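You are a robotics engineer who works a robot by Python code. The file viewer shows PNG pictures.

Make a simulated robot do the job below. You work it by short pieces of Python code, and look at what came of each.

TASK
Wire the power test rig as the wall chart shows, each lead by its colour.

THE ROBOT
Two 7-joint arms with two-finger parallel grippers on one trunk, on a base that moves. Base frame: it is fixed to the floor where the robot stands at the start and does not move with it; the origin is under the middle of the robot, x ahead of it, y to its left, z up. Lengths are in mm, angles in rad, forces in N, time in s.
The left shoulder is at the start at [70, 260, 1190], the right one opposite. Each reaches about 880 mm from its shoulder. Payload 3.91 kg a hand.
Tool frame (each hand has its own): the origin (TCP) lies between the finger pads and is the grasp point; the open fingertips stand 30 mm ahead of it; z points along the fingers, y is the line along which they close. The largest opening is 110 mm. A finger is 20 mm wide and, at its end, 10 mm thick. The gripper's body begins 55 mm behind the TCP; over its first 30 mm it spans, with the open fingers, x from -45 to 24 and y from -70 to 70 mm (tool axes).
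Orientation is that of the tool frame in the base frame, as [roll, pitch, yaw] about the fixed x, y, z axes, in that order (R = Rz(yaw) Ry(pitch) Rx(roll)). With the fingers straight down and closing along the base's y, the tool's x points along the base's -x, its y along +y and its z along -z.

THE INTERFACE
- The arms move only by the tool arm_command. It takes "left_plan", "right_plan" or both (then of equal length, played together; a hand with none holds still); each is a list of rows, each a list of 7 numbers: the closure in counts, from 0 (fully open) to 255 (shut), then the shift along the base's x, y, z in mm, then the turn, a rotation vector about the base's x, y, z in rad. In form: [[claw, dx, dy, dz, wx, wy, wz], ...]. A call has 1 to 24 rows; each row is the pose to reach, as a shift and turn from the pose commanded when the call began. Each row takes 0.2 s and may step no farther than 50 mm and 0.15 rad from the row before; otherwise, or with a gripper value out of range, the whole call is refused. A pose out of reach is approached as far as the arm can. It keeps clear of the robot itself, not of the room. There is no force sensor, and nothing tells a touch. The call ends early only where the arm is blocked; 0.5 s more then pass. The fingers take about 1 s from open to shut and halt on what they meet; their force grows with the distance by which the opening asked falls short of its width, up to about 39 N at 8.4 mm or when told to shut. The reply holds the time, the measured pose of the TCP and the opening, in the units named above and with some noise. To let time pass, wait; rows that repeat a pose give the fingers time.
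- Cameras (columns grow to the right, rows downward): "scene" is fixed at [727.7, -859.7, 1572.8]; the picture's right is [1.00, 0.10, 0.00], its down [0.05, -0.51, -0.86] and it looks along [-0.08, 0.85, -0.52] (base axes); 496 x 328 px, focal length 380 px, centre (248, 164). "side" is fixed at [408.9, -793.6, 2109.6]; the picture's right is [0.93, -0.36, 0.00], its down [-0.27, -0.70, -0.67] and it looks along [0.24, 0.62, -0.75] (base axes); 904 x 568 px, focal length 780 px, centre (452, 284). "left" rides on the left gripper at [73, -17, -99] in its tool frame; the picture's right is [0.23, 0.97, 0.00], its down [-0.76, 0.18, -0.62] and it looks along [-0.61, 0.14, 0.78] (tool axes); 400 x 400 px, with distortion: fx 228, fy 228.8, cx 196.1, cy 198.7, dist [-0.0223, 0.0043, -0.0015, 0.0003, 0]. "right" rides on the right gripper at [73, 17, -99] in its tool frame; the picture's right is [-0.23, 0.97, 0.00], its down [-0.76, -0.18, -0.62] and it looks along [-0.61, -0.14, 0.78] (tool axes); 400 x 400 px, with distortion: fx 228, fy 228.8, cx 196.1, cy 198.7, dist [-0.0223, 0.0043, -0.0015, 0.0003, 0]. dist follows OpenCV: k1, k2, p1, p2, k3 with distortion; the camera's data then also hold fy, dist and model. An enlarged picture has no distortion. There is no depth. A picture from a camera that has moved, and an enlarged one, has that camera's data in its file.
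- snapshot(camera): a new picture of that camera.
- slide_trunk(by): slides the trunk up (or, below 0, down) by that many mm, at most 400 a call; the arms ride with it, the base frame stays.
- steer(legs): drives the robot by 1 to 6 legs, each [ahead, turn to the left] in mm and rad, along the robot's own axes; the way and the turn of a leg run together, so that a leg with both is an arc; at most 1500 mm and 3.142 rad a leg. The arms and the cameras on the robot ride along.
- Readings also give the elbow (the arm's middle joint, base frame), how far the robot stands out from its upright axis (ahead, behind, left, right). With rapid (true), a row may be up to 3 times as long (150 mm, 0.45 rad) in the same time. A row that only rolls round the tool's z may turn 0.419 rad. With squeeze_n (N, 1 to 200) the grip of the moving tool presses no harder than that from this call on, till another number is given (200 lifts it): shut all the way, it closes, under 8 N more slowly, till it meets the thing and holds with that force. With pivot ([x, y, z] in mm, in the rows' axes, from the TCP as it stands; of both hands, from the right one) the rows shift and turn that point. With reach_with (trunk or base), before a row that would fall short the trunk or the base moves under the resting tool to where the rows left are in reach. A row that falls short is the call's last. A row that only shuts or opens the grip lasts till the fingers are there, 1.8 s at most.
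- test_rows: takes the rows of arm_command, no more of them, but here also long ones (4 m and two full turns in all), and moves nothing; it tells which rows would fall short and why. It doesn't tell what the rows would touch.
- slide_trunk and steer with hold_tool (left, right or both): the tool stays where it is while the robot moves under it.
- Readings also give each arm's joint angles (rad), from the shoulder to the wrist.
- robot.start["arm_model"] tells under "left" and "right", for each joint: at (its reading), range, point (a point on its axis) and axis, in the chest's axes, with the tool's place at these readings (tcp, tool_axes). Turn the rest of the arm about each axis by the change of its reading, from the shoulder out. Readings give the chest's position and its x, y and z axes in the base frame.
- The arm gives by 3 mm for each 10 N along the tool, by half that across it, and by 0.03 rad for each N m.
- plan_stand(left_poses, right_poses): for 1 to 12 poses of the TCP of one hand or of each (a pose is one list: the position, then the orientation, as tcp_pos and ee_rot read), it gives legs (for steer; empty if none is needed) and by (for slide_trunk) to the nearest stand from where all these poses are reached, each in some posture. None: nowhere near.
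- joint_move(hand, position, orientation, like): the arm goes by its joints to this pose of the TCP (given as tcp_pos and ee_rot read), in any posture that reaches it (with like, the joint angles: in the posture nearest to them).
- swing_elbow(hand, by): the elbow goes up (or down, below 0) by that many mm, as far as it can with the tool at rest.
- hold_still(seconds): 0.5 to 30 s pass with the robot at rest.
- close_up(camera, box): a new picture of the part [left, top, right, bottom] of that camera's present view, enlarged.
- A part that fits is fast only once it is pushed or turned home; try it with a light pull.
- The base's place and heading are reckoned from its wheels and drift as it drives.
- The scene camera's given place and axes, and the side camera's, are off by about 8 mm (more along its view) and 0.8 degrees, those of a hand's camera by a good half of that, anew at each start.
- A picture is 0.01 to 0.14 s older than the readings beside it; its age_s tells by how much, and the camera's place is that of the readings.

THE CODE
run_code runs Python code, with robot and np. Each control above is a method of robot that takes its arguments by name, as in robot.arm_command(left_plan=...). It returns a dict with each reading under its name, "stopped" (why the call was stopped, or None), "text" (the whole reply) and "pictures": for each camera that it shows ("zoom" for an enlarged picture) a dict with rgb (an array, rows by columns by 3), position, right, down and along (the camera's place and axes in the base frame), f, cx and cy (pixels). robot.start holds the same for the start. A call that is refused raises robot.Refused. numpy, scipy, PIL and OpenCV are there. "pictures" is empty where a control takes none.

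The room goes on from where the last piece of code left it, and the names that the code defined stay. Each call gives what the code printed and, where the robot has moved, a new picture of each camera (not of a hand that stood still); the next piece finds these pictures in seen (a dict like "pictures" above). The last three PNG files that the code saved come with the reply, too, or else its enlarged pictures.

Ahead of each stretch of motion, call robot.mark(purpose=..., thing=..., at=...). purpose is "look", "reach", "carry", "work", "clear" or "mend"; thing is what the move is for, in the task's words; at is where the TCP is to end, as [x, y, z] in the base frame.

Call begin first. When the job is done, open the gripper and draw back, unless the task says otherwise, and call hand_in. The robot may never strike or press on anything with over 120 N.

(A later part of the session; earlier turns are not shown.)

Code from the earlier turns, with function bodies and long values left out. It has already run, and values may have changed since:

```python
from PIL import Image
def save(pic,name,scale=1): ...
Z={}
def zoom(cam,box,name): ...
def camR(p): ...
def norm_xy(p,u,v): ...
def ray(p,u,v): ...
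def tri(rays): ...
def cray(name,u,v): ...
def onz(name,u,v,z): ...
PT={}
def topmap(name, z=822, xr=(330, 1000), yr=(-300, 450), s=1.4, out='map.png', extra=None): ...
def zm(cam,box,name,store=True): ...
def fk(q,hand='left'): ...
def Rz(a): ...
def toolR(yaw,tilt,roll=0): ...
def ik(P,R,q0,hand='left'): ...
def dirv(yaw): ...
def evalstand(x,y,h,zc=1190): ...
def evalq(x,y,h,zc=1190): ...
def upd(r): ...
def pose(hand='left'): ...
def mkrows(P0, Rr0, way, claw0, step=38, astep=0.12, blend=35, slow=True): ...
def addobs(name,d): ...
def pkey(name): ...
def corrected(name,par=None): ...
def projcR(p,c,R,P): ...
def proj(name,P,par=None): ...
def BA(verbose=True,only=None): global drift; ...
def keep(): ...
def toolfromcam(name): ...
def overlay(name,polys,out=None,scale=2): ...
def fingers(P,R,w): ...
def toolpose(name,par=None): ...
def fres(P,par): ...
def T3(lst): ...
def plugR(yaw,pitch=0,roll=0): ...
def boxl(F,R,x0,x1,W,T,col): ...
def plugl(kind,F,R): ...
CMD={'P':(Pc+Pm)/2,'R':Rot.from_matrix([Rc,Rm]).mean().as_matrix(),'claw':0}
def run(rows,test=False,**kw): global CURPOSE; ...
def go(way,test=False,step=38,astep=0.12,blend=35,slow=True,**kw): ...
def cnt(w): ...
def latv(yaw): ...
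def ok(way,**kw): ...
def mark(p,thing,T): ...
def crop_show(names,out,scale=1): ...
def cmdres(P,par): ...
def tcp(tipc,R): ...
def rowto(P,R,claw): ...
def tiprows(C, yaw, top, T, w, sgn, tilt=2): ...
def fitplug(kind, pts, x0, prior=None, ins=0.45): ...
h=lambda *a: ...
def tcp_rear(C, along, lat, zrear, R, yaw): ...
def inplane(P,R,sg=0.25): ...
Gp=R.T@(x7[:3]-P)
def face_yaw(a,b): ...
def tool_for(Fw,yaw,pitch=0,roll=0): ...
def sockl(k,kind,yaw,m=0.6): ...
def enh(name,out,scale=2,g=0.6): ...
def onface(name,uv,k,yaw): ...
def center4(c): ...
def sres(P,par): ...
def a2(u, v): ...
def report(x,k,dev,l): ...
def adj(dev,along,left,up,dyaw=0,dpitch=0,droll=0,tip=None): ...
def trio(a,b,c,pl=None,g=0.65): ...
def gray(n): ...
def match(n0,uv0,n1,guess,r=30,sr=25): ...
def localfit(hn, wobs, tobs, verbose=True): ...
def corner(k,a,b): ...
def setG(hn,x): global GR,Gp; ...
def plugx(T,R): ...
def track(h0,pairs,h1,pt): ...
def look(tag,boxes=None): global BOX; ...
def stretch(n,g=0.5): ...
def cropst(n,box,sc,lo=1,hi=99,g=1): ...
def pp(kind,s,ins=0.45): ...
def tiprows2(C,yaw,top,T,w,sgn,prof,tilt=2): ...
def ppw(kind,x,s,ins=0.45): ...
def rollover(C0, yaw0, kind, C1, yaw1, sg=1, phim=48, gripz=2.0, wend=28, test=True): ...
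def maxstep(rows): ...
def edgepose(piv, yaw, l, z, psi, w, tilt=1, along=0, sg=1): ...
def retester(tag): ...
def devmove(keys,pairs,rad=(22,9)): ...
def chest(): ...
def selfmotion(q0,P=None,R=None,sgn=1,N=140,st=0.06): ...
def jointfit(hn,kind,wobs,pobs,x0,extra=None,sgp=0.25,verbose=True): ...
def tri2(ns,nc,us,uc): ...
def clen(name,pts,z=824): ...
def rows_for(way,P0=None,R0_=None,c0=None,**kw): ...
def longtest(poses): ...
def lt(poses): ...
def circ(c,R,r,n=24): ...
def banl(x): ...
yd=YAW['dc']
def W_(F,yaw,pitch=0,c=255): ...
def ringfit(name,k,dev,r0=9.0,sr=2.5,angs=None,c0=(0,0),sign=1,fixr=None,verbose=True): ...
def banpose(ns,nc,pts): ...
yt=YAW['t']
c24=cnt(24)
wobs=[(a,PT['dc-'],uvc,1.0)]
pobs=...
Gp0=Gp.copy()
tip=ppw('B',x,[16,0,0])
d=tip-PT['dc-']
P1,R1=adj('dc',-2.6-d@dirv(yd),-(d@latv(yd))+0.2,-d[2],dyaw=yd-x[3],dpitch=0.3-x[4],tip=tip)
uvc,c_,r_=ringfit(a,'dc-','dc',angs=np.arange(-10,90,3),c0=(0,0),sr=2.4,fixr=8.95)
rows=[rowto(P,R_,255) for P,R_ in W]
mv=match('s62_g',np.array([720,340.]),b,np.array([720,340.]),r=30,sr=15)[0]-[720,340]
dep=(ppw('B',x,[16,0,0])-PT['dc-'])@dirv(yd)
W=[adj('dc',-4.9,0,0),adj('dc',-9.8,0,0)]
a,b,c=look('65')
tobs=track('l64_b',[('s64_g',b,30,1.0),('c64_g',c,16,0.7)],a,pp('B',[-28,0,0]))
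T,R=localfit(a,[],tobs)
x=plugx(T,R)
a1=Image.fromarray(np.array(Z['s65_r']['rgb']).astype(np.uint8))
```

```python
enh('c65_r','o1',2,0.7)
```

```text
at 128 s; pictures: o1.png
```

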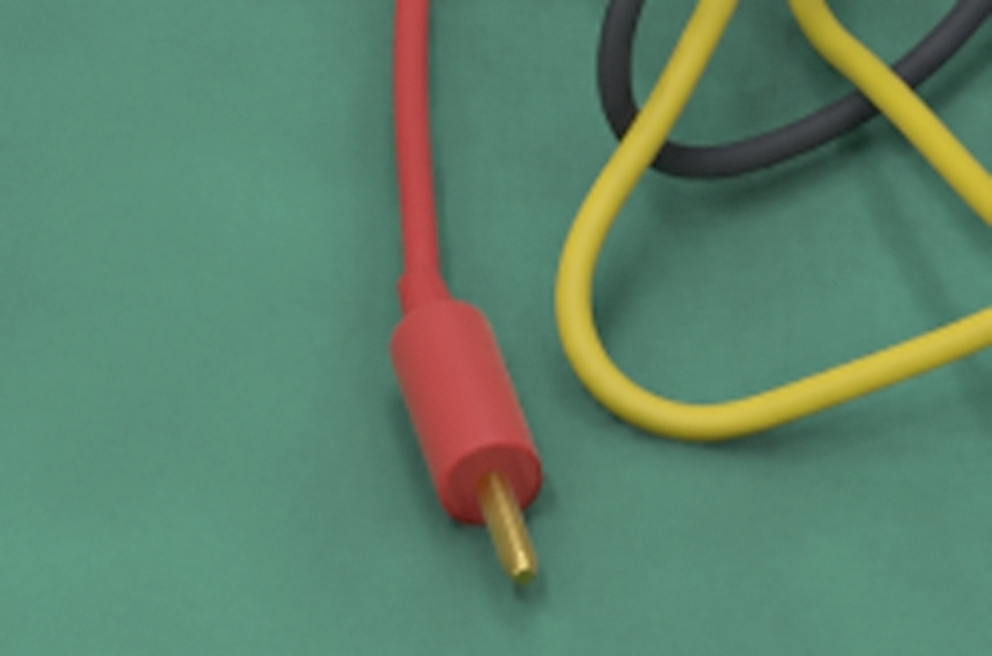

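```python
Fr1,yr1=banpose('s65_r','c65_r',[((557,456),(523,577)),((492,381),(490,482)),((337,211),(421,283))])
# yellow centre line: match along epipolar lines
ys=np.array([(474,0),(468,50),(461,110),(460,160),(468,200),(488,230),(520,250),(565,258),(610,250),(660,222),(740,170),(830,100)],float)
yc=np.array([(718,0),(675,75),(635,150),(595,215),(576,275),(574,315),(588,360),(620,398),(665,420),(710,423),(770,410),(870,372),(992,322)],float)
from scipy.interpolate import interp1d
tt=np.linspace(0,len(yc)-1,600);YC=interp1d(np.arange(len(yc)),yc,axis=0,kind='cubic')(tt)
for p in ys:
    best=[]
    for z in np.arange(818,850,0.25):
        X=onz('s65_r',*p,z);uv=proj('c65_r',X)*2;best.append((np.linalg.norm(YC-uv,axis=1).min(),z))
    e,z=min(best);X=onz('s65_r',*p,z);d=X-Fr1;print(p,'z %.1f e %.1f along %.1f left %.1f'%(z,e,d@dirv(yr1),d@latv(yr1)))
```

```text
[681.09  18.34 826.11] [0.1 0.1]
   [676.36  32.07 827.69] [0.14 0.14]
   [665.59  67.44 826.36] [0.05 0.05]
F [676.35  32.93 826.69] yaw -72.5 pitch -0.3
[474.   0.] z 843.0 e 0.4 along -43.8 left 30.1
[468.  50.] z 839.2 e 0.5 along -39.6 left 25.9
[461. 110.] z 836.2 e 0.6 along -33.7 left 20.2
[460. 160.] z 832.0 e 0.4 along -29.4 left 16.8
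[468. 200.] z 827.0 e 0.4 along -26.1 left 15.6
[488. 230.] z 821.0 e 1.8 along -23.7 left 17.2
[520. 250.] z 823.2 e 0.2 along -17.0 left 17.8
[565. 258.] z 821.8 e 0.4 along -12.9 left 22.6
[610. 250.] z 823.2 e 0.1 along -9.3 left 27.8
[660. 222.] z 826.2 e 0.2 along -7.1 left 35.0
[740. 170.] z 833.5 e 0.5 along -3.3 left 46.2
[830. 100.] z 842.0 e 29.2 along -0.3 left 59.8
at 128 s; pictures: none, as the robot has not moved
```

```python
Pn,Rn=adj('dc',2.8,0,0)
TI=18;Rg=toolR(yr1,TI);Pg=tcp_rear(Fr1,-12.8,-3.0,Fr1[2]-6+1.9,Rg,yr1)-np.array([1.0,-0.5,0])
u=dirv(yr1)
way=[(Pn+[0,0,42]-24*dirv(yd),toolR(16,27),c24),(np.array([640,180,940.]),toolR(-30,22),c24),(Pg+11*u+[0,0,62],Rg,c24),(Pg+10*u+[0,0,2],Rg,c24)]
kw=dict(blend=25,step=42,astep=0.13)
Rd=toolR(yt,TI);Pd=tcp(PT['t+']-(12.8+30)*dirv(yt),Rd)
print(lt(way+[(Pg,Rg,c24),(Pg+[0,0,50],Rg,255),(np.array([685,115,930.]),toolR(-20,TI+4),255),(Pd+[0,-15,35],Rd,255),(Pd,Rd,255),(Pd+37*dirv(yt),Rd,255)]))
mark('clear','black lead, second plug',Pn)
r=run([rowto(Pn,Rn,255),rowto(Pn,Rn,c24)])
rows=rows_for(way,**kw)+[rowto(Pg+4*u+[0,0,0.3],Rg,c24),rowto(Pg,Rg,c24)];print(len(rows),maxstep(rows))
t=robot.test_rows(left_plan=rows)
if 'every row is in reach' in t['text']:
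    mark('reach','red lead, second plug',Pg)
    r=run(rows)
    zm('left',[140,130,260,250],'l67_a',False);zm('side',[392,362,456,402],'s67_p',False);zm('scene',[244,208,274,232],'c67_p',False)
    trio('l67_a','s67_p','c67_p',g=0.6)
else: print(t['text'])
```

```text
every row is in reach
p66 rows 2 stopped None t 128.6 cmd [652.   356.63 884.68] err [ 0.3  -1.83 -0.08] [-2.4  -2.67 -2.15] w 24.2 q [0.447, 1.009, -0.887, 1.504, -0.621, -0.562, 1.607] chest [257.9, -227.2, 1400.6]
18 (np.float64(39.313173243171484), np.float64(0.1265684908464793), np.float64(0.12660150272443318))
p67 rows 18 stopped None t 132.6 cmd [665.85  53.97 853.71] err [ 2.15 -2.47  1.39] [-3.22 -2.59 -7.11] w 24.2 q [0.733, 0.571, -1.201, 1.475, -1.087, -0.412, 0.642] chest [257.6, -227.7, 1400.4]
at 133 s; pictures: scene, left, side, o1.png, o2.png, o3.png
```

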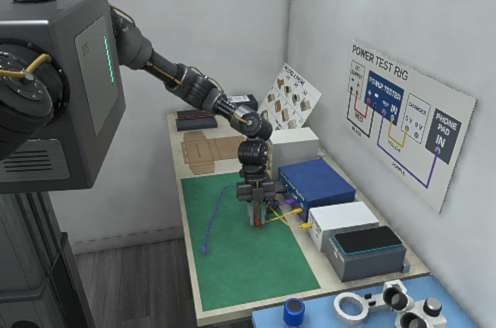

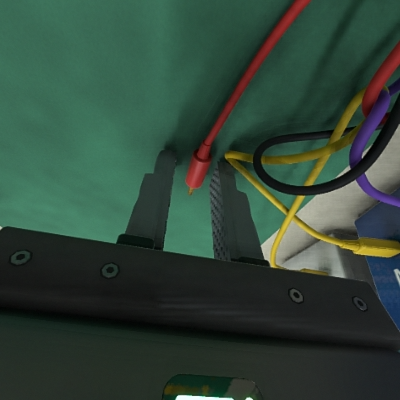

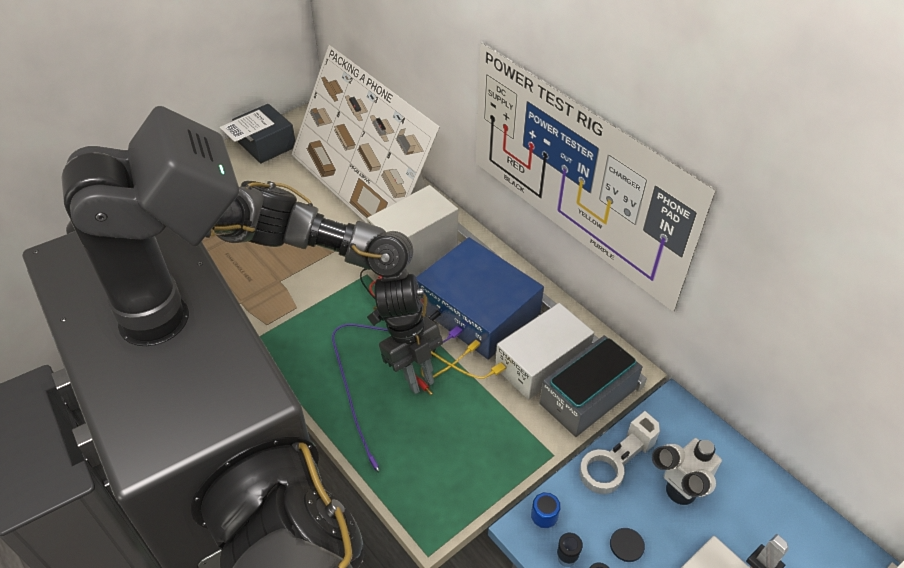

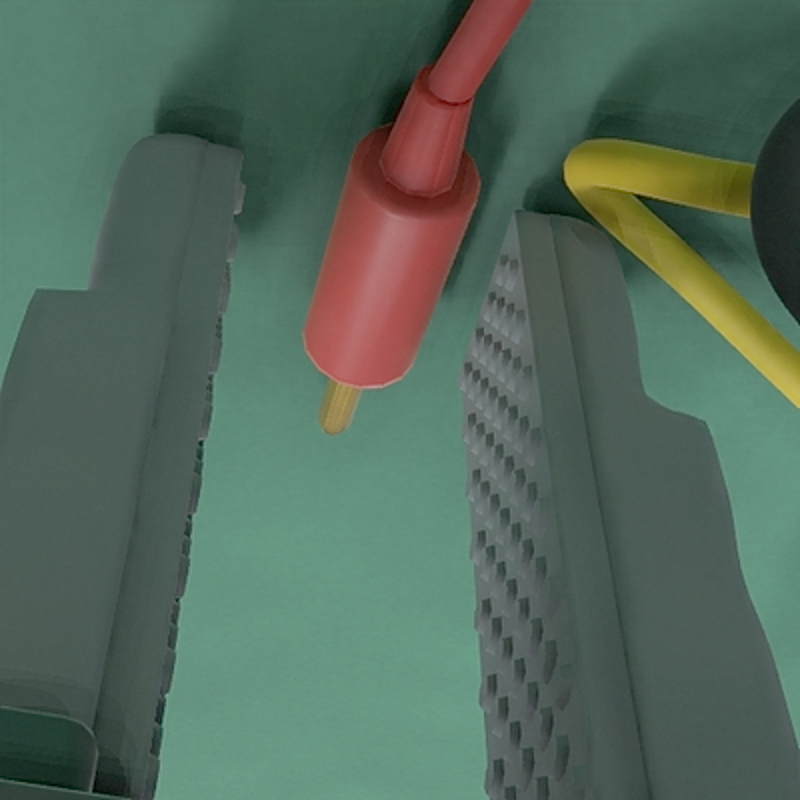

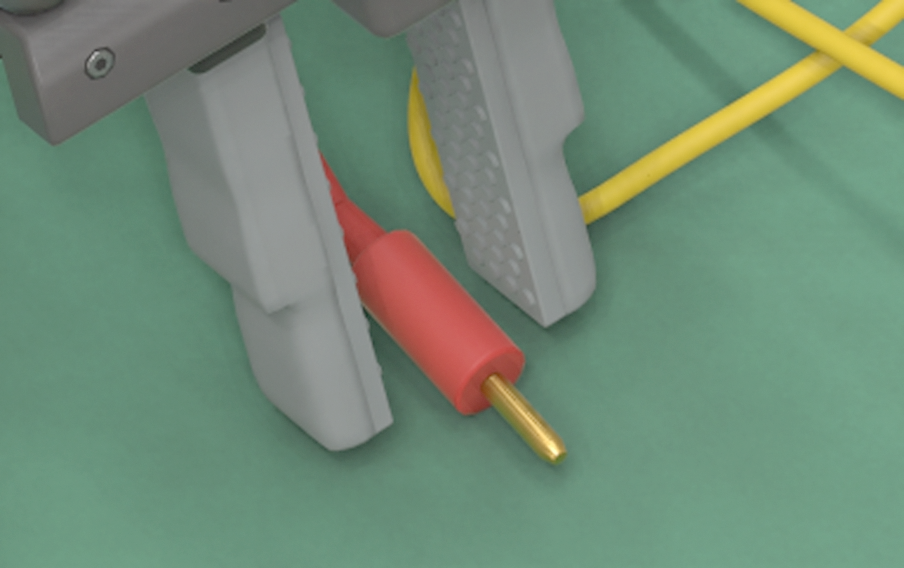

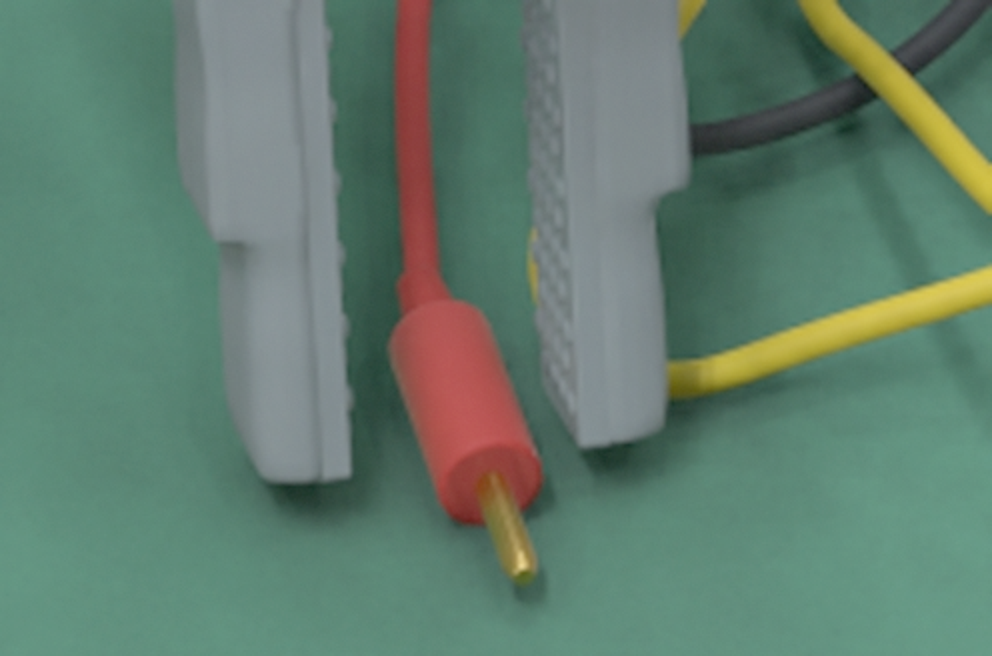

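```python
ds=[]
for nm,us,uc in[('Lfront',(546,326),(580,448)),('Rfront',(392,423),(351,476))]:
    P,e=tri2('s67_p','c67_p',us,uc);d=P-Fr1;ds.append([d@dirv(yr1),d@latv(yr1),d[2]]);print(nm,P,e.round(2),np.round(ds[-1],1))
m=np.mean(ds,0);print(m)
dz=np.clip((-6+0.6+20*np.sin(np.radians(18)))-m[2],-1.2,1.2)
P1=CMD['P']-m[1]*latv(yr1)+np.clip(-3.3-m[0],-2,2)*dirv(yr1)+[0,0,dz];print(P1-CMD['P'])
mark('reach','red lead, second plug',P1)
r=run([rowto(P1,CMD['R'],cnt(19)),rowto(P1,CMD['R'],255)])
zm('left',[160,135,240,215],'l68_a',False);zm('side',[392,362,456,402],'s68_p',False);zm('scene',[244,208,274,232],'c68_p',False)
trio('l68_a','s68_p','c68_p',g=0.6)
```

```text
Lfront [686.    37.06 829.31] [0.18 0.18] [-1.  10.5  2.6]
Rfront [660.96  29.29 829.35] [0.04 0.04] [ -1.2 -15.8   2.7]
[-1.1  -2.66  2.64]
[ 1.93  2.71 -1.2 ]
p68 rows 2 stopped None t 133.6 cmd [667.78  56.68 852.51] err [ 0.22 -1.78  0.49] [ 1.89  1.19 -1.78] w 10.7 q [0.735, 0.571, -1.201, 1.463, -1.087, -0.41, 0.637] chest [257.4, -227.7, 1400.4]
at 134 s; pictures: scene, left, side, o1.png, o2.png, o3.png
```

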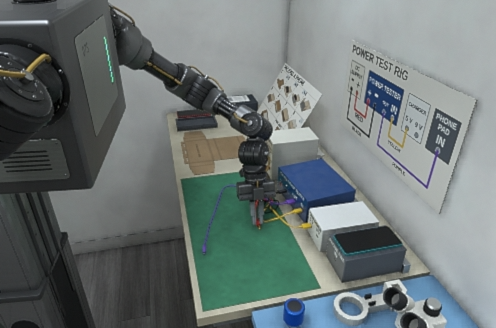

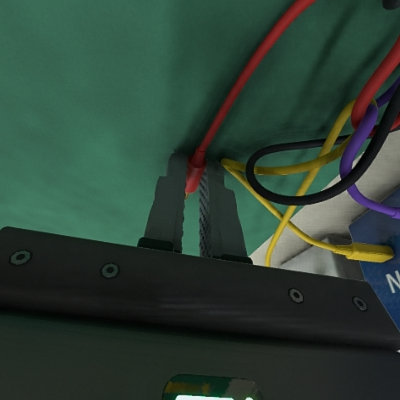

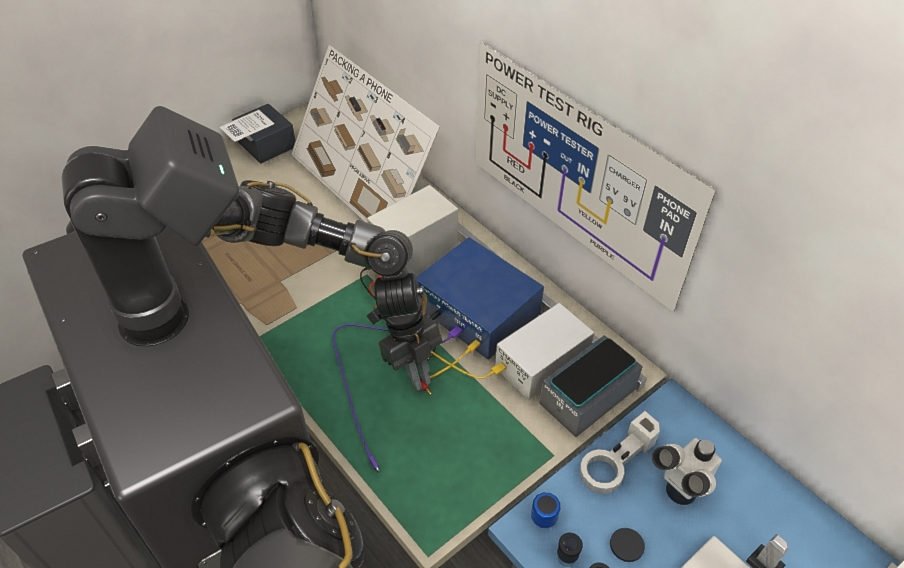

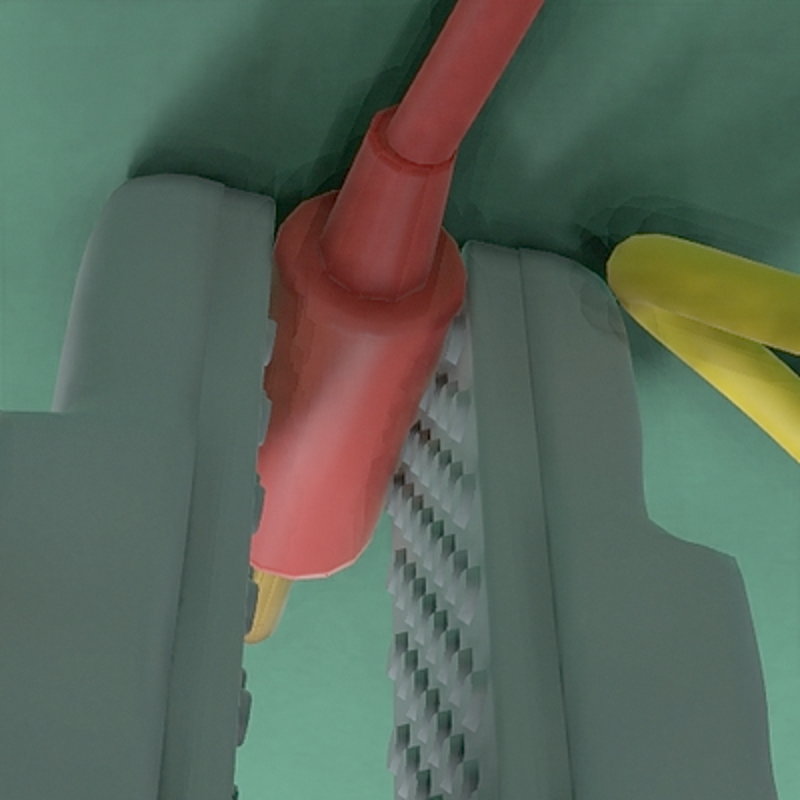

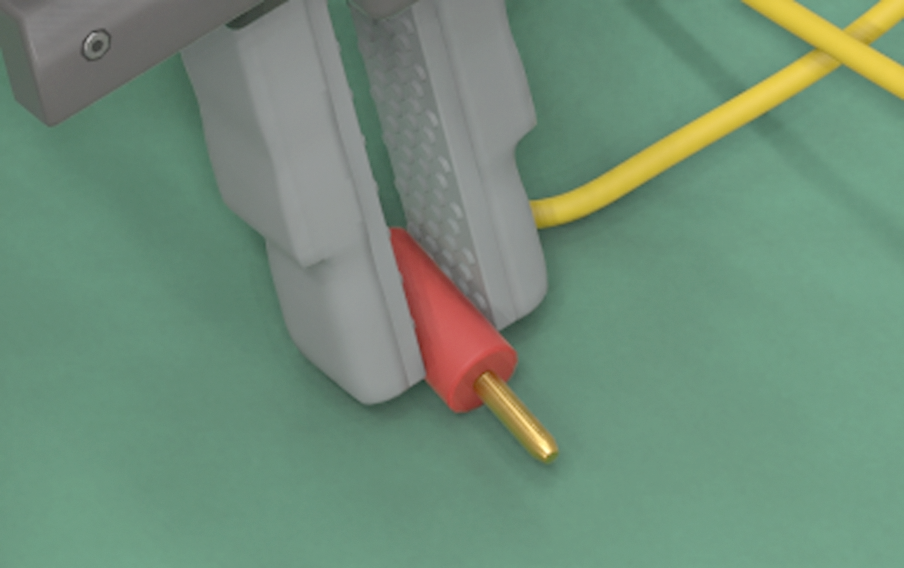

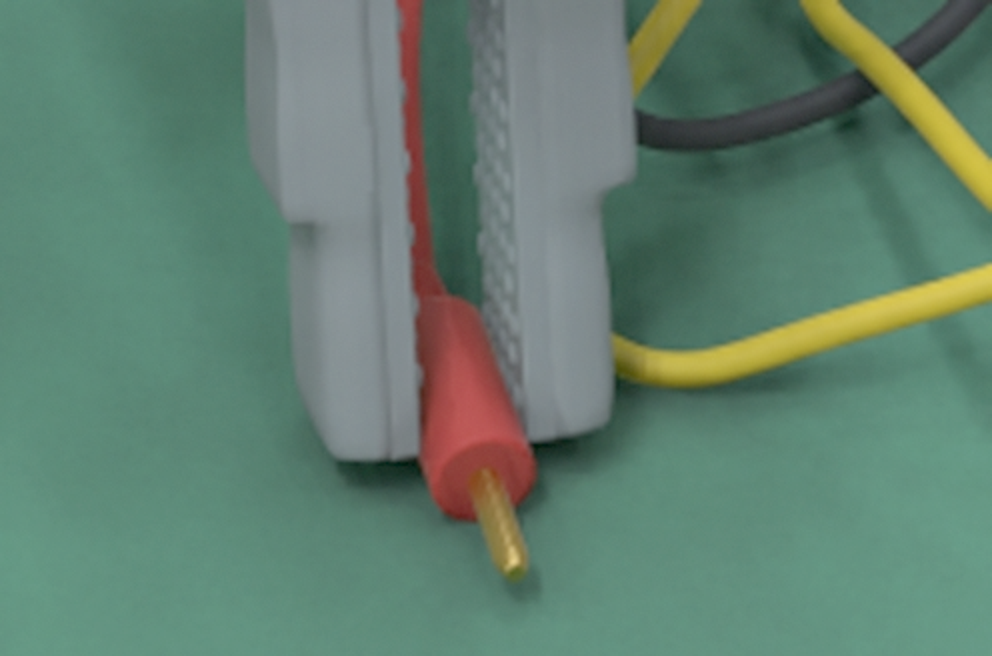

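```python
pobs=[('s68_p',[16,0,0],np.array([549,455]),1.5),('s68_p',[0,0,0],np.array([484,379]),2),('c68_p',[16,0,0],h(514,573),1),('c68_p',[0,0,0],h(484,477),1),('l68_a',[-26,0,0],h(370,263),2),('l68_a',[-36,0,0],h(413,138),3),('l68_a',[13.5,0,0],h(256,618),3)]
x,T,R=jointfit('l68_a','B',[],pobs,np.r_[Fr1,yr1,0,0],extra=lambda x,T,R:[x[5]/0.1])
setG('l68_a',x);print(Gp)
Fpre=PT['t+']-30*dirv(yt)+np.array([0.3,1.5,1.5])
way=[W_([675,34,875],-70,2),W_([690,105,912],-28,6),W_([702,195,900],18,3),W_(Fpre,yt,0)]
kw=dict(blend=28,step=36,astep=0.13)
rows=rows_for(way,**kw);print(len(rows),maxstep(rows))
if len(rows)<=24 and ok(way,**kw):
    mark('carry','red lead, second plug to tester +',way[-1][0])
    r=go(way,**kw)
    a,b,c=look('69',[[170,180,206,216],[384,290,440,325],[264,177,286,191.5]]);zm('left',[160,135,240,215],'l69_a',False)
    T,R=toolpose(a);x=plugx(T,R);report(x,'t+','t',16)
    trio(a,b,c,None,g=0.6)
```

```text
local [ 1.69  0.45 -0.  ] bias [ 0.48 -0.28  0.55] x [675.39  33.59 826.83 -72.76  -0.21   0.  ] sd [0.13 0.38 0.42 0.42 0.73 0.1 ] res [ 0.7  0.7 -1.3 -0.2  0.6 -0.8 -0.3  0.4  0.5 -0.4 -0.2  0.7 -0.4 -0.1  0.   0.1  0. ]
[-14.71   0.01  32.29]
16 (np.float64(28.140299703410644), np.float64(0.125154961044176), np.float64(0.12516058053152077))
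p69 rows 16 stopped None t 137.3 cmd [686.75 199.26 885.43] err [-0.75 -0.96 -1.43] [ 0.56  0.62 -3.55] w 10.7 q [0.616, 0.695, -0.937, 1.562, -1.129, -0.887, 2.171] chest [257.2, -227.7, 1400.0]
tip rel socket: along -13.32 left 1.06 up -0.12 | dyaw 0.05 pitch -0.05 roll -0.01
at 137 s; pictures: scene, left, side, o1.png, o2.png, o3.png
```

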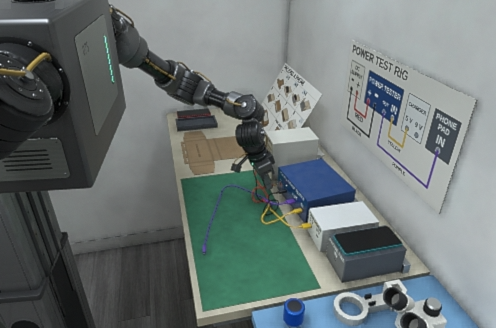

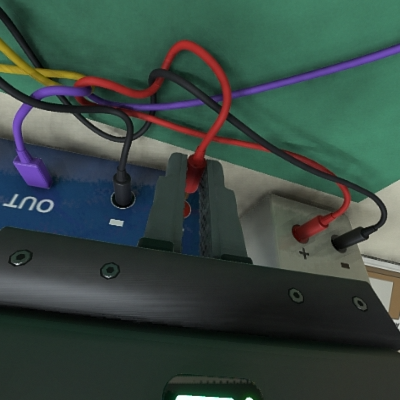

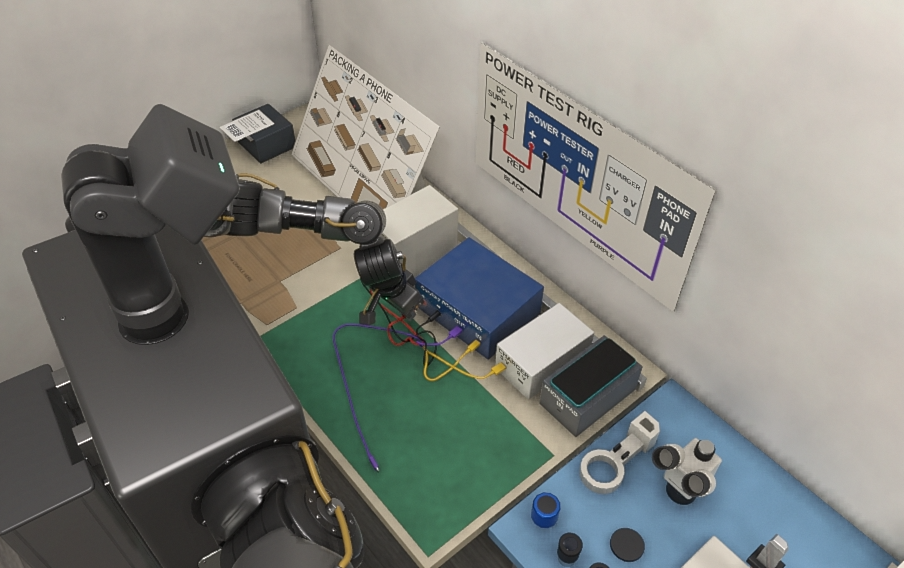

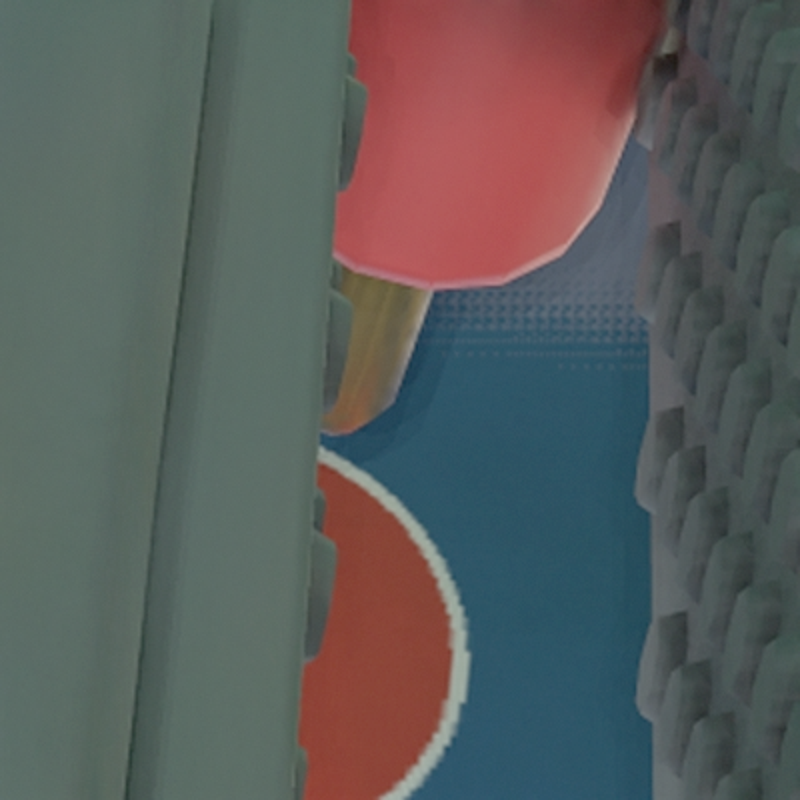

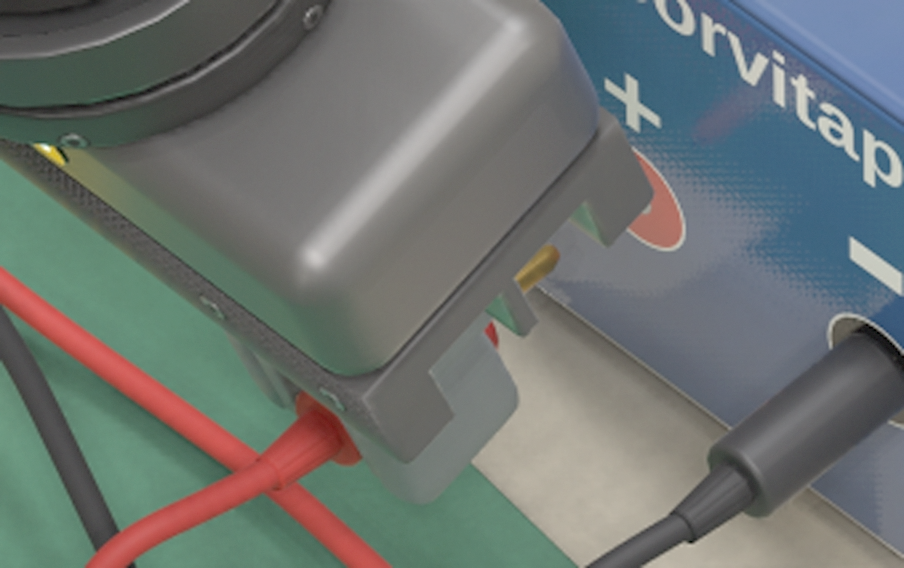

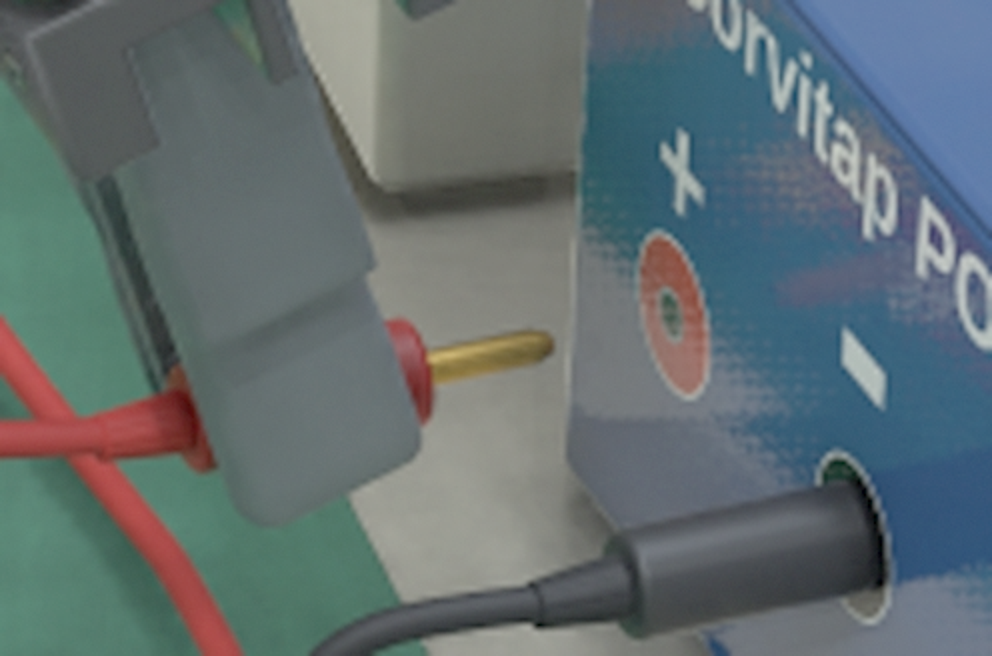

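```python
uvc,c_,r_=ringfit(a,'t+','t',angs=np.arange(-66,45,3),c0=(0,0),sr=2.2,fixr=9.02,sign=-1)
ringfit(c,'t+','t',sr=1.2,sign=-1)
wobs=[(a,PT['t+'],uvc,1.0)]
pobs=[(b,[16,0,0],np.array([555,254]),2),(b,[-36,0,0],np.array([273,473]),3),(c,[16,0,0],h(551,342),1),(c,[-36,0,0],h(103,439),1.5),(a,[13.5,0,0],h(349,387),3),('l69_a',[-26,0,0],h(370,263),2),('l69_a',[-36,0,0],h(413,138),3)]
Gp0=Gp.copy()
x,T,R=jointfit(a,'B',wobs,pobs,x,extra=lambda x,T,R:np.r_[x[5]/0.1,(R.T@(x[:3]-T)-Gp0)/1.0])
report(x,'t+','t',16);print(Gp,R.T@(x[:3]-T))
setG(a,x);tip=ppw('B',x,[16,0,0]);d=tip-PT['t+']
P1,R1=adj('t',-2.6-d@dirv(yt),-(d@latv(yt))+0.3,-d[2],dyaw=yt-x[3],dpitch=0.3-x[4],tip=tip);print(P1-CMD['P'])
assert np.linalg.norm(P1-CMD['P'])<13 and r_>0
mark('carry','red lead, second plug to tester +',P1)
r=go([(P1,R1,255)])
a,b,c=look('70')
uvc,c_,r_=ringfit(a,'t+','t',angs=np.arange(-20,75,3),c0=(0,0),sr=2.4,fixr=9.02,sign=-1)
tobs=track('l69_b',[('s69_g',b,30,1.0),('c69_g',c,16,0.7)],a,pp('B',[-26,0,0]))
T,R=localfit(a,[(a,PT['t+'],uvc,1.0)],tobs);x=plugx(T,R);report(x,'t+','t',16)
trio(a,b,c,banl(x)[3:]+[(circ(PT['t+'],plugR(yt),2.4),(255,0,255))],g=0.6)
```

```text
l69_b t+ centre [-0.31  1.03] r 9.02 n 33 mad 0.02
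c69_g t+ centre [-0.09 -0.06] r 9.51 n 60 mad 0.25
local [-0.37  0.05 -0.9 ] bias [-0.51 -0.59 -1.98] x [707.91 209.57 857.02  26.77  -0.02   0.  ] sd [0.14 0.18 0.19 0.28 0.36 0.1 ] res [ 0.4  0.8  0.  -2.6 -0.7  0.3  0.7 -0.5 -0.9 -0.4 -0.8 -2.1 -0.  -0.6 -0.8  0.6  0.3 -0.2  0.  -0.2  0.1  0.3]
tip rel socket: along -13.34 left 1.45 up -1.27 | dyaw 0.38 pitch -0.02 roll 0.00
[-14.71   0.01  32.29] [-14.89   0.07  32.63]
[9.88 3.91 1.06]
p70 rows 1 stopped None t 138.2 cmd [696.63 203.17 886.48] err [ 0.37 -0.57 -0.88] [-1.52 -2.05 -3.84] w 10.7 q [0.63, 0.691, -0.939, 1.536, -1.105, -0.874, 2.131] chest [257.4, -227.6, 1400.0]
l70_b t+ centre [ 1.05 -1.16] r 9.02 n 32 mad 0.02
s70_g match 0.964; c70_g match 0.985; local [ 1.49 -0.35  0.28] sd [0.15 0.19 0.17] res [ 0.3  0.5 -0.2 -1.3 -0.4  0.2] bias [-0.34 -1.07 -1.32]
tip rel socket: along -2.57 left -0.41 up 0.82 | dyaw -0.28 pitch 0.52 roll -0.01
at 138 s; pictures: scene, left, side, o1.png, o2.png, o3.png
```

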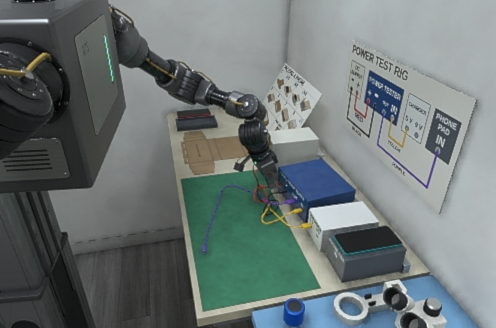

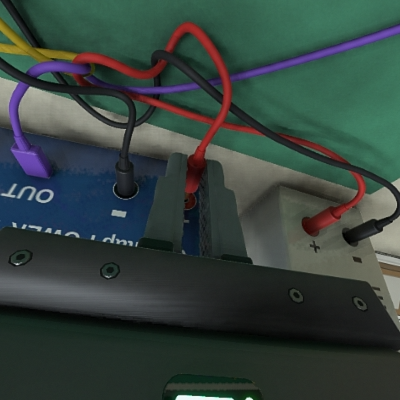

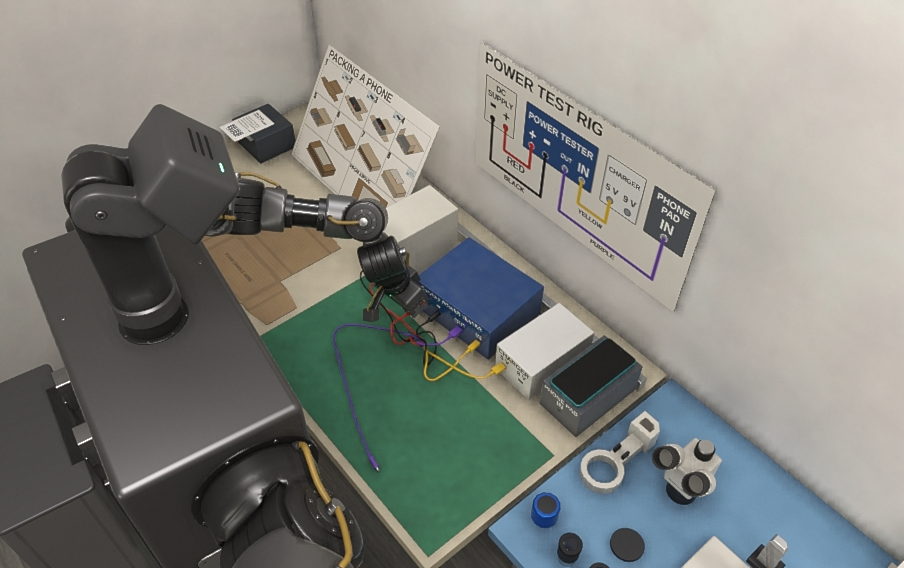

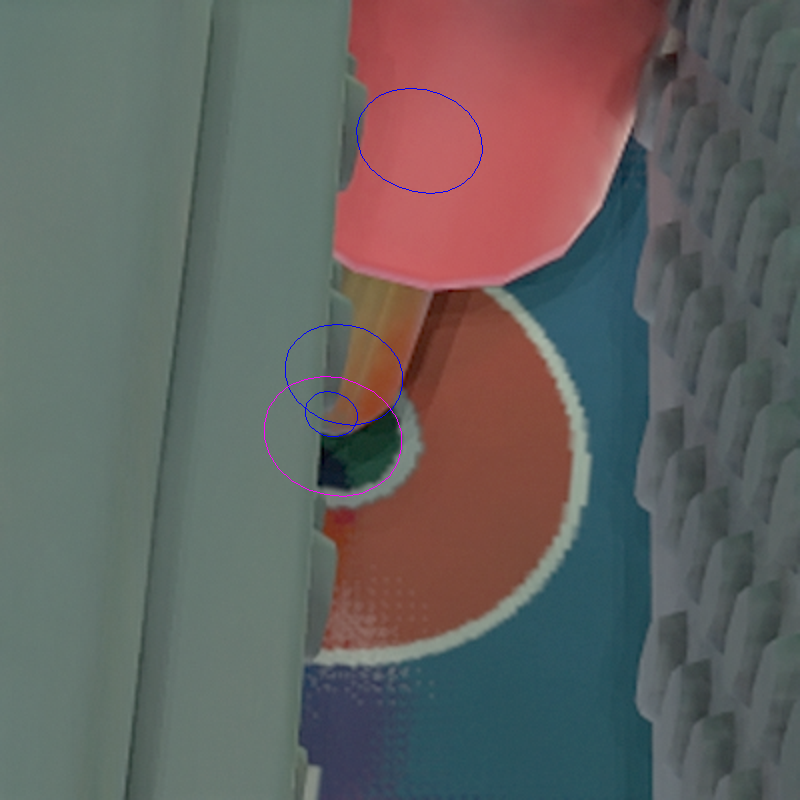

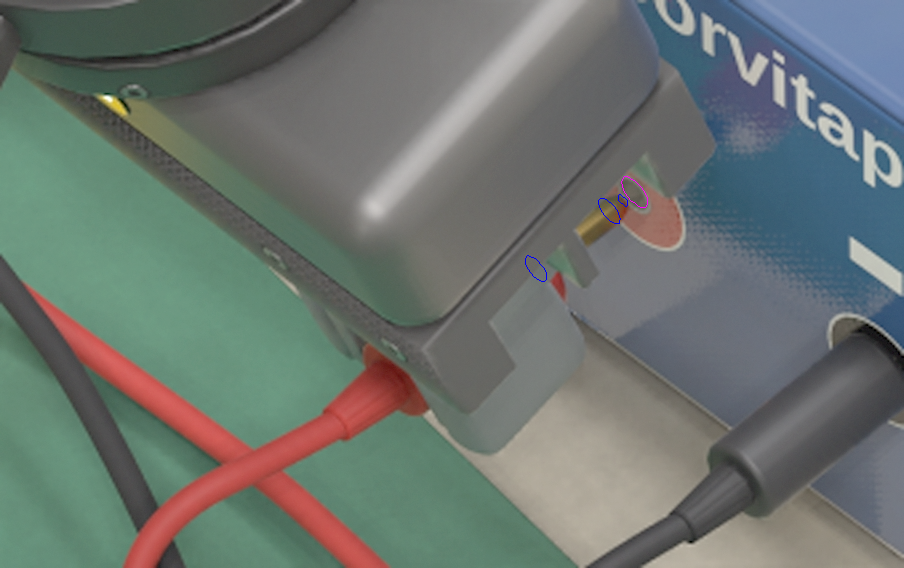

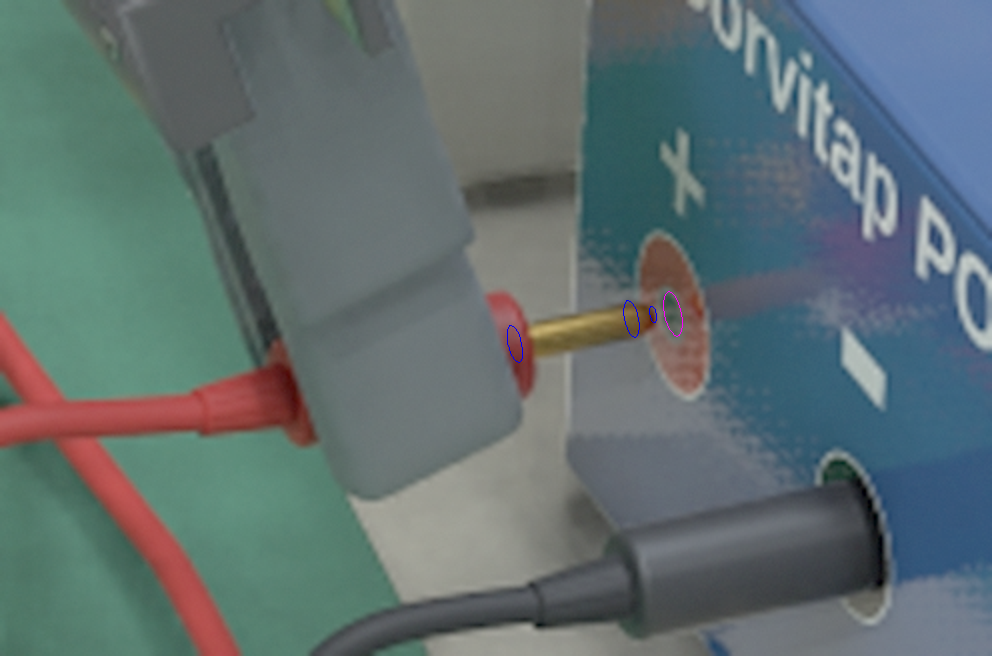

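```python
W=[adj('t',s,0.45,-0.75) for s in(1.2,4.3,8.3,12.3,16.3)]
rows=[rowto(P,R_,255) for P,R_ in W]
mark('work','red lead, second plug into tester +',adj('t',25,0.45,-0.75)[0])
r=run(rows)
a,b,c=look('71')
tobs=track('l70_b',[('s70_g',b,30,1.0),('c70_g',c,16,0.7)],a,pp('B',[-28,0,0]))
T,R=localfit(a,[],tobs);x=plugx(T,R);report(x,'t+','t',16)
mv=match('s70_g',np.array([740,470.]),b,np.array([740,470.]),r=35,sr=15)[0]-[740,470];print('tester moved',mv)
dep=(ppw('B',x,[16,0,0])-PT['t+'])@dirv(yt)
if dep>9 and np.linalg.norm(mv)<2:
    s_=16.2-dep+3.3
    W=[adj('t',s,0,-0.1) for s in(s_*0.45,s_*0.83,s_)]
    r=run([rowto(P,R_,255) for P,R_ in W])
    a,b,c=look('72')
    tobs=track('l71_b',[('s71_g',b,30,1.0),('c71_g',c,16,0.7)],a,pp('B',[-28,0,0]))
    T,R=localfit(a,[],tobs);x=plugx(T,R);report(x,'t+','t',16)
    print('tester moved',match('s70_g',np.array([740,470.]),b,np.array([740,470.]),r=35,sr=15)[0]-[740,470])
trio(a,b,c,None,g=0.6)
```

```text
p71 rows 5 stopped None t 139.4 cmd [711.03 210.81 885.73] err [-2.73 -2.31 -1.03] [-2.83  0.66 -7.84] w 10.7 q [0.653, 0.675, -0.937, 1.477, -1.093, -0.852, 2.086] chest [257.0, -228.8, 1401.8]
s71_g match 0.838; c71_g match 0.946; local [ 0.09 -0.65 -0.32] sd [0.16 0.38 0.36] res [-0.3  0.2  0.4 -0.2] bias [-3.36 -2.74 -0.89]
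tip rel socket: along 10.14 left -0.19 up 0.30 | dyaw -0.38 pitch 0.23 roll -0.02
tester moved [0.12 0.49]
p72 rows 3 stopped None t 140.2 cmd [719.41 214.97 885.63] err [-4.61 -4.37  0.57] [-5.47  8.27 -6.52] w 10.7 q [0.667, 0.665, -0.935, 1.442, -1.096, -0.836, 2.066] chest [256.6, -227.1, 1401.6]
s72_g match 0.976; c72_g match 0.984; local [-0.35 -2.24 -0.18] sd [0.16 0.38 0.36] res [-0.  -0.6 -0.1  0.5] bias [-6.79 -4.17 -0.72]
tip rel socket: along 15.62 left -0.03 up 0.09 | dyaw -0.51 pitch -0.16 roll -0.01
tester moved [0.27 0.68]
at 140 s; pictures: scene, left, side, o1.png, o2.png, o3.png
```

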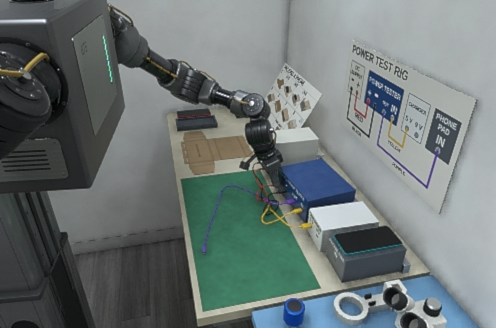

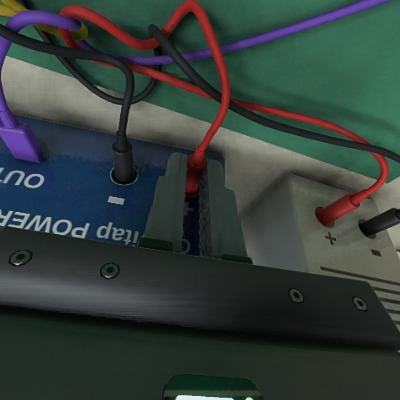

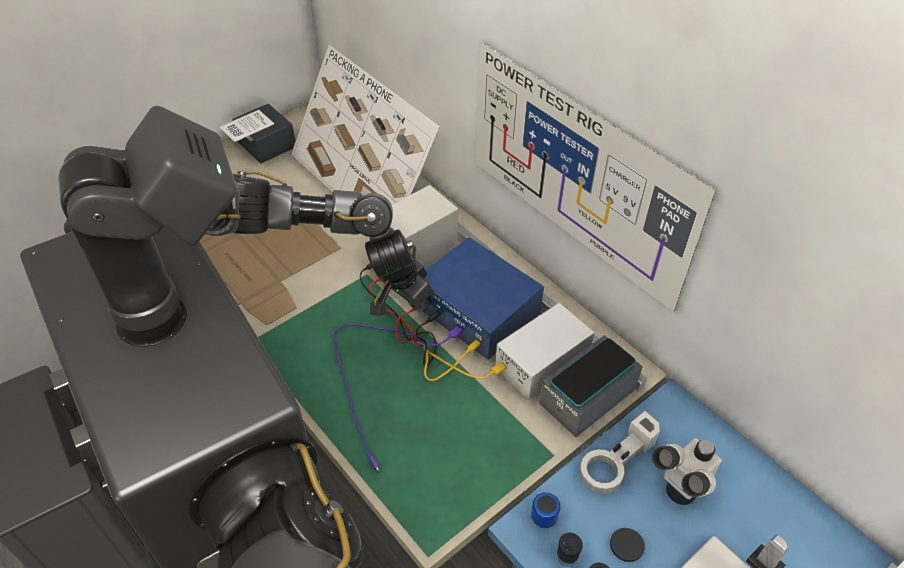

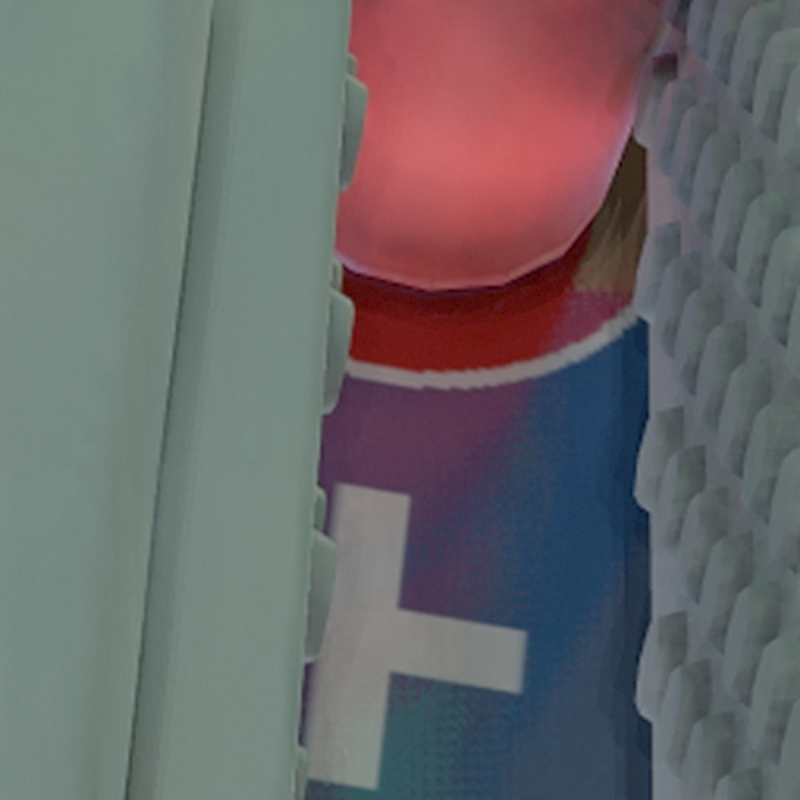

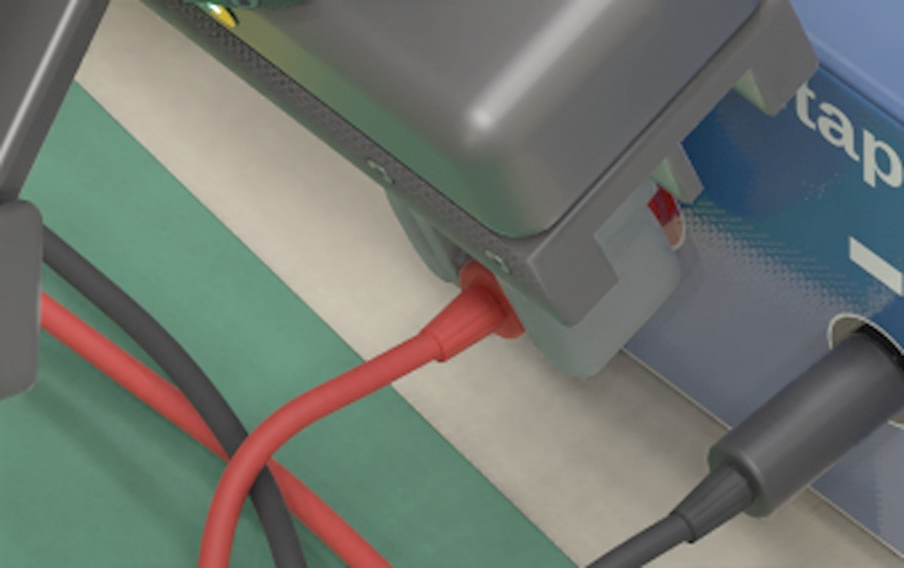

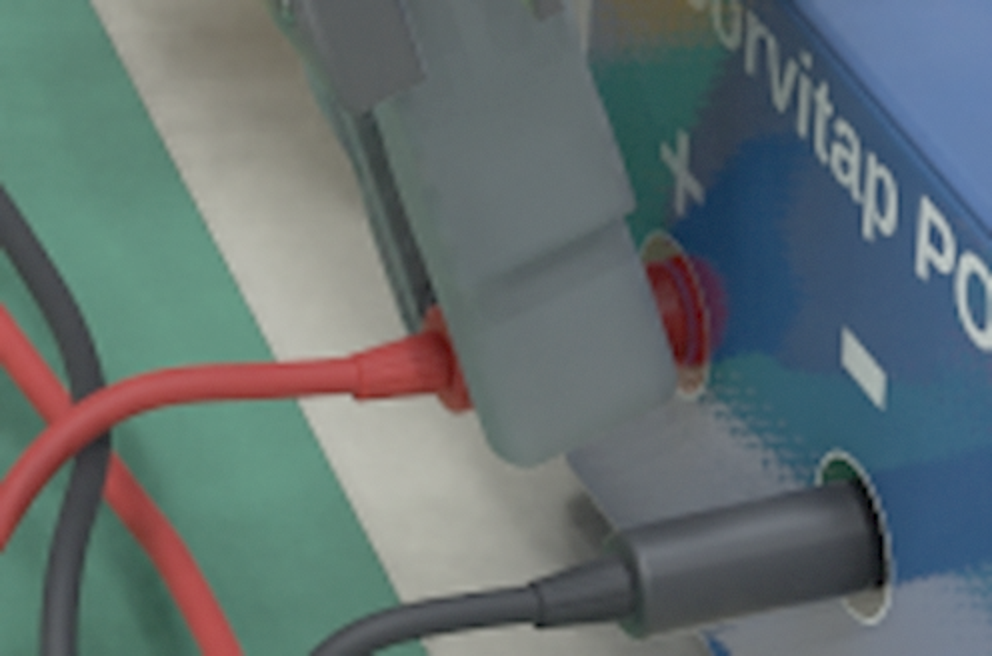

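```python
r=run([rowto(*adj('t',1.5,0,0),255)])
a,b,c=look('73')
tobs=track('l72_b',[('s72_g',b,30,1.0),('c72_g',c,16,0.7)],a,pp('B',[-28,0,0]))
T,R=localfit(a,[],tobs);x=plugx(T,R);report(x,'t+','t',16)
print('tester moved',match('s70_g',np.array([740,470.]),b,np.array([740,470.]),r=35,sr=15)[0]-[740,470])
print('in hand',match('l72_b',h(460,660),a,h(460,660),r=45,sr=15)[0]*2-[460,660])
trio(a,b,c,None,g=0.6)
```

```text
p73 rows 1 stopped None t 140.6 cmd [720.76 215.64 885.63] err [-6.46 -2.64 -0.43] [-5.47  8.27 -6.52] w 10.7 q [0.67, 0.663, -0.934, 1.435, -1.098, -0.834, 2.065] chest [256.2, -229.2, 1401.1]
s73_g match 0.988; c73_g match 0.987; local [ 0.22  0.08 -0.69] sd [0.16 0.39 0.36] res [ 0.1  0.1 -0.  -0.2] bias [-6.57 -3.54 -0.51]
tip rel socket: along 17.54 left 0.51 up 0.22 | dyaw -0.48 pitch -0.28 roll 0.08
tester moved [-0.32 -7.23]
in hand [ 12.01 -14.39]
at 141 s; pictures: scene, side, o1.png, o2.png, o3.png
```

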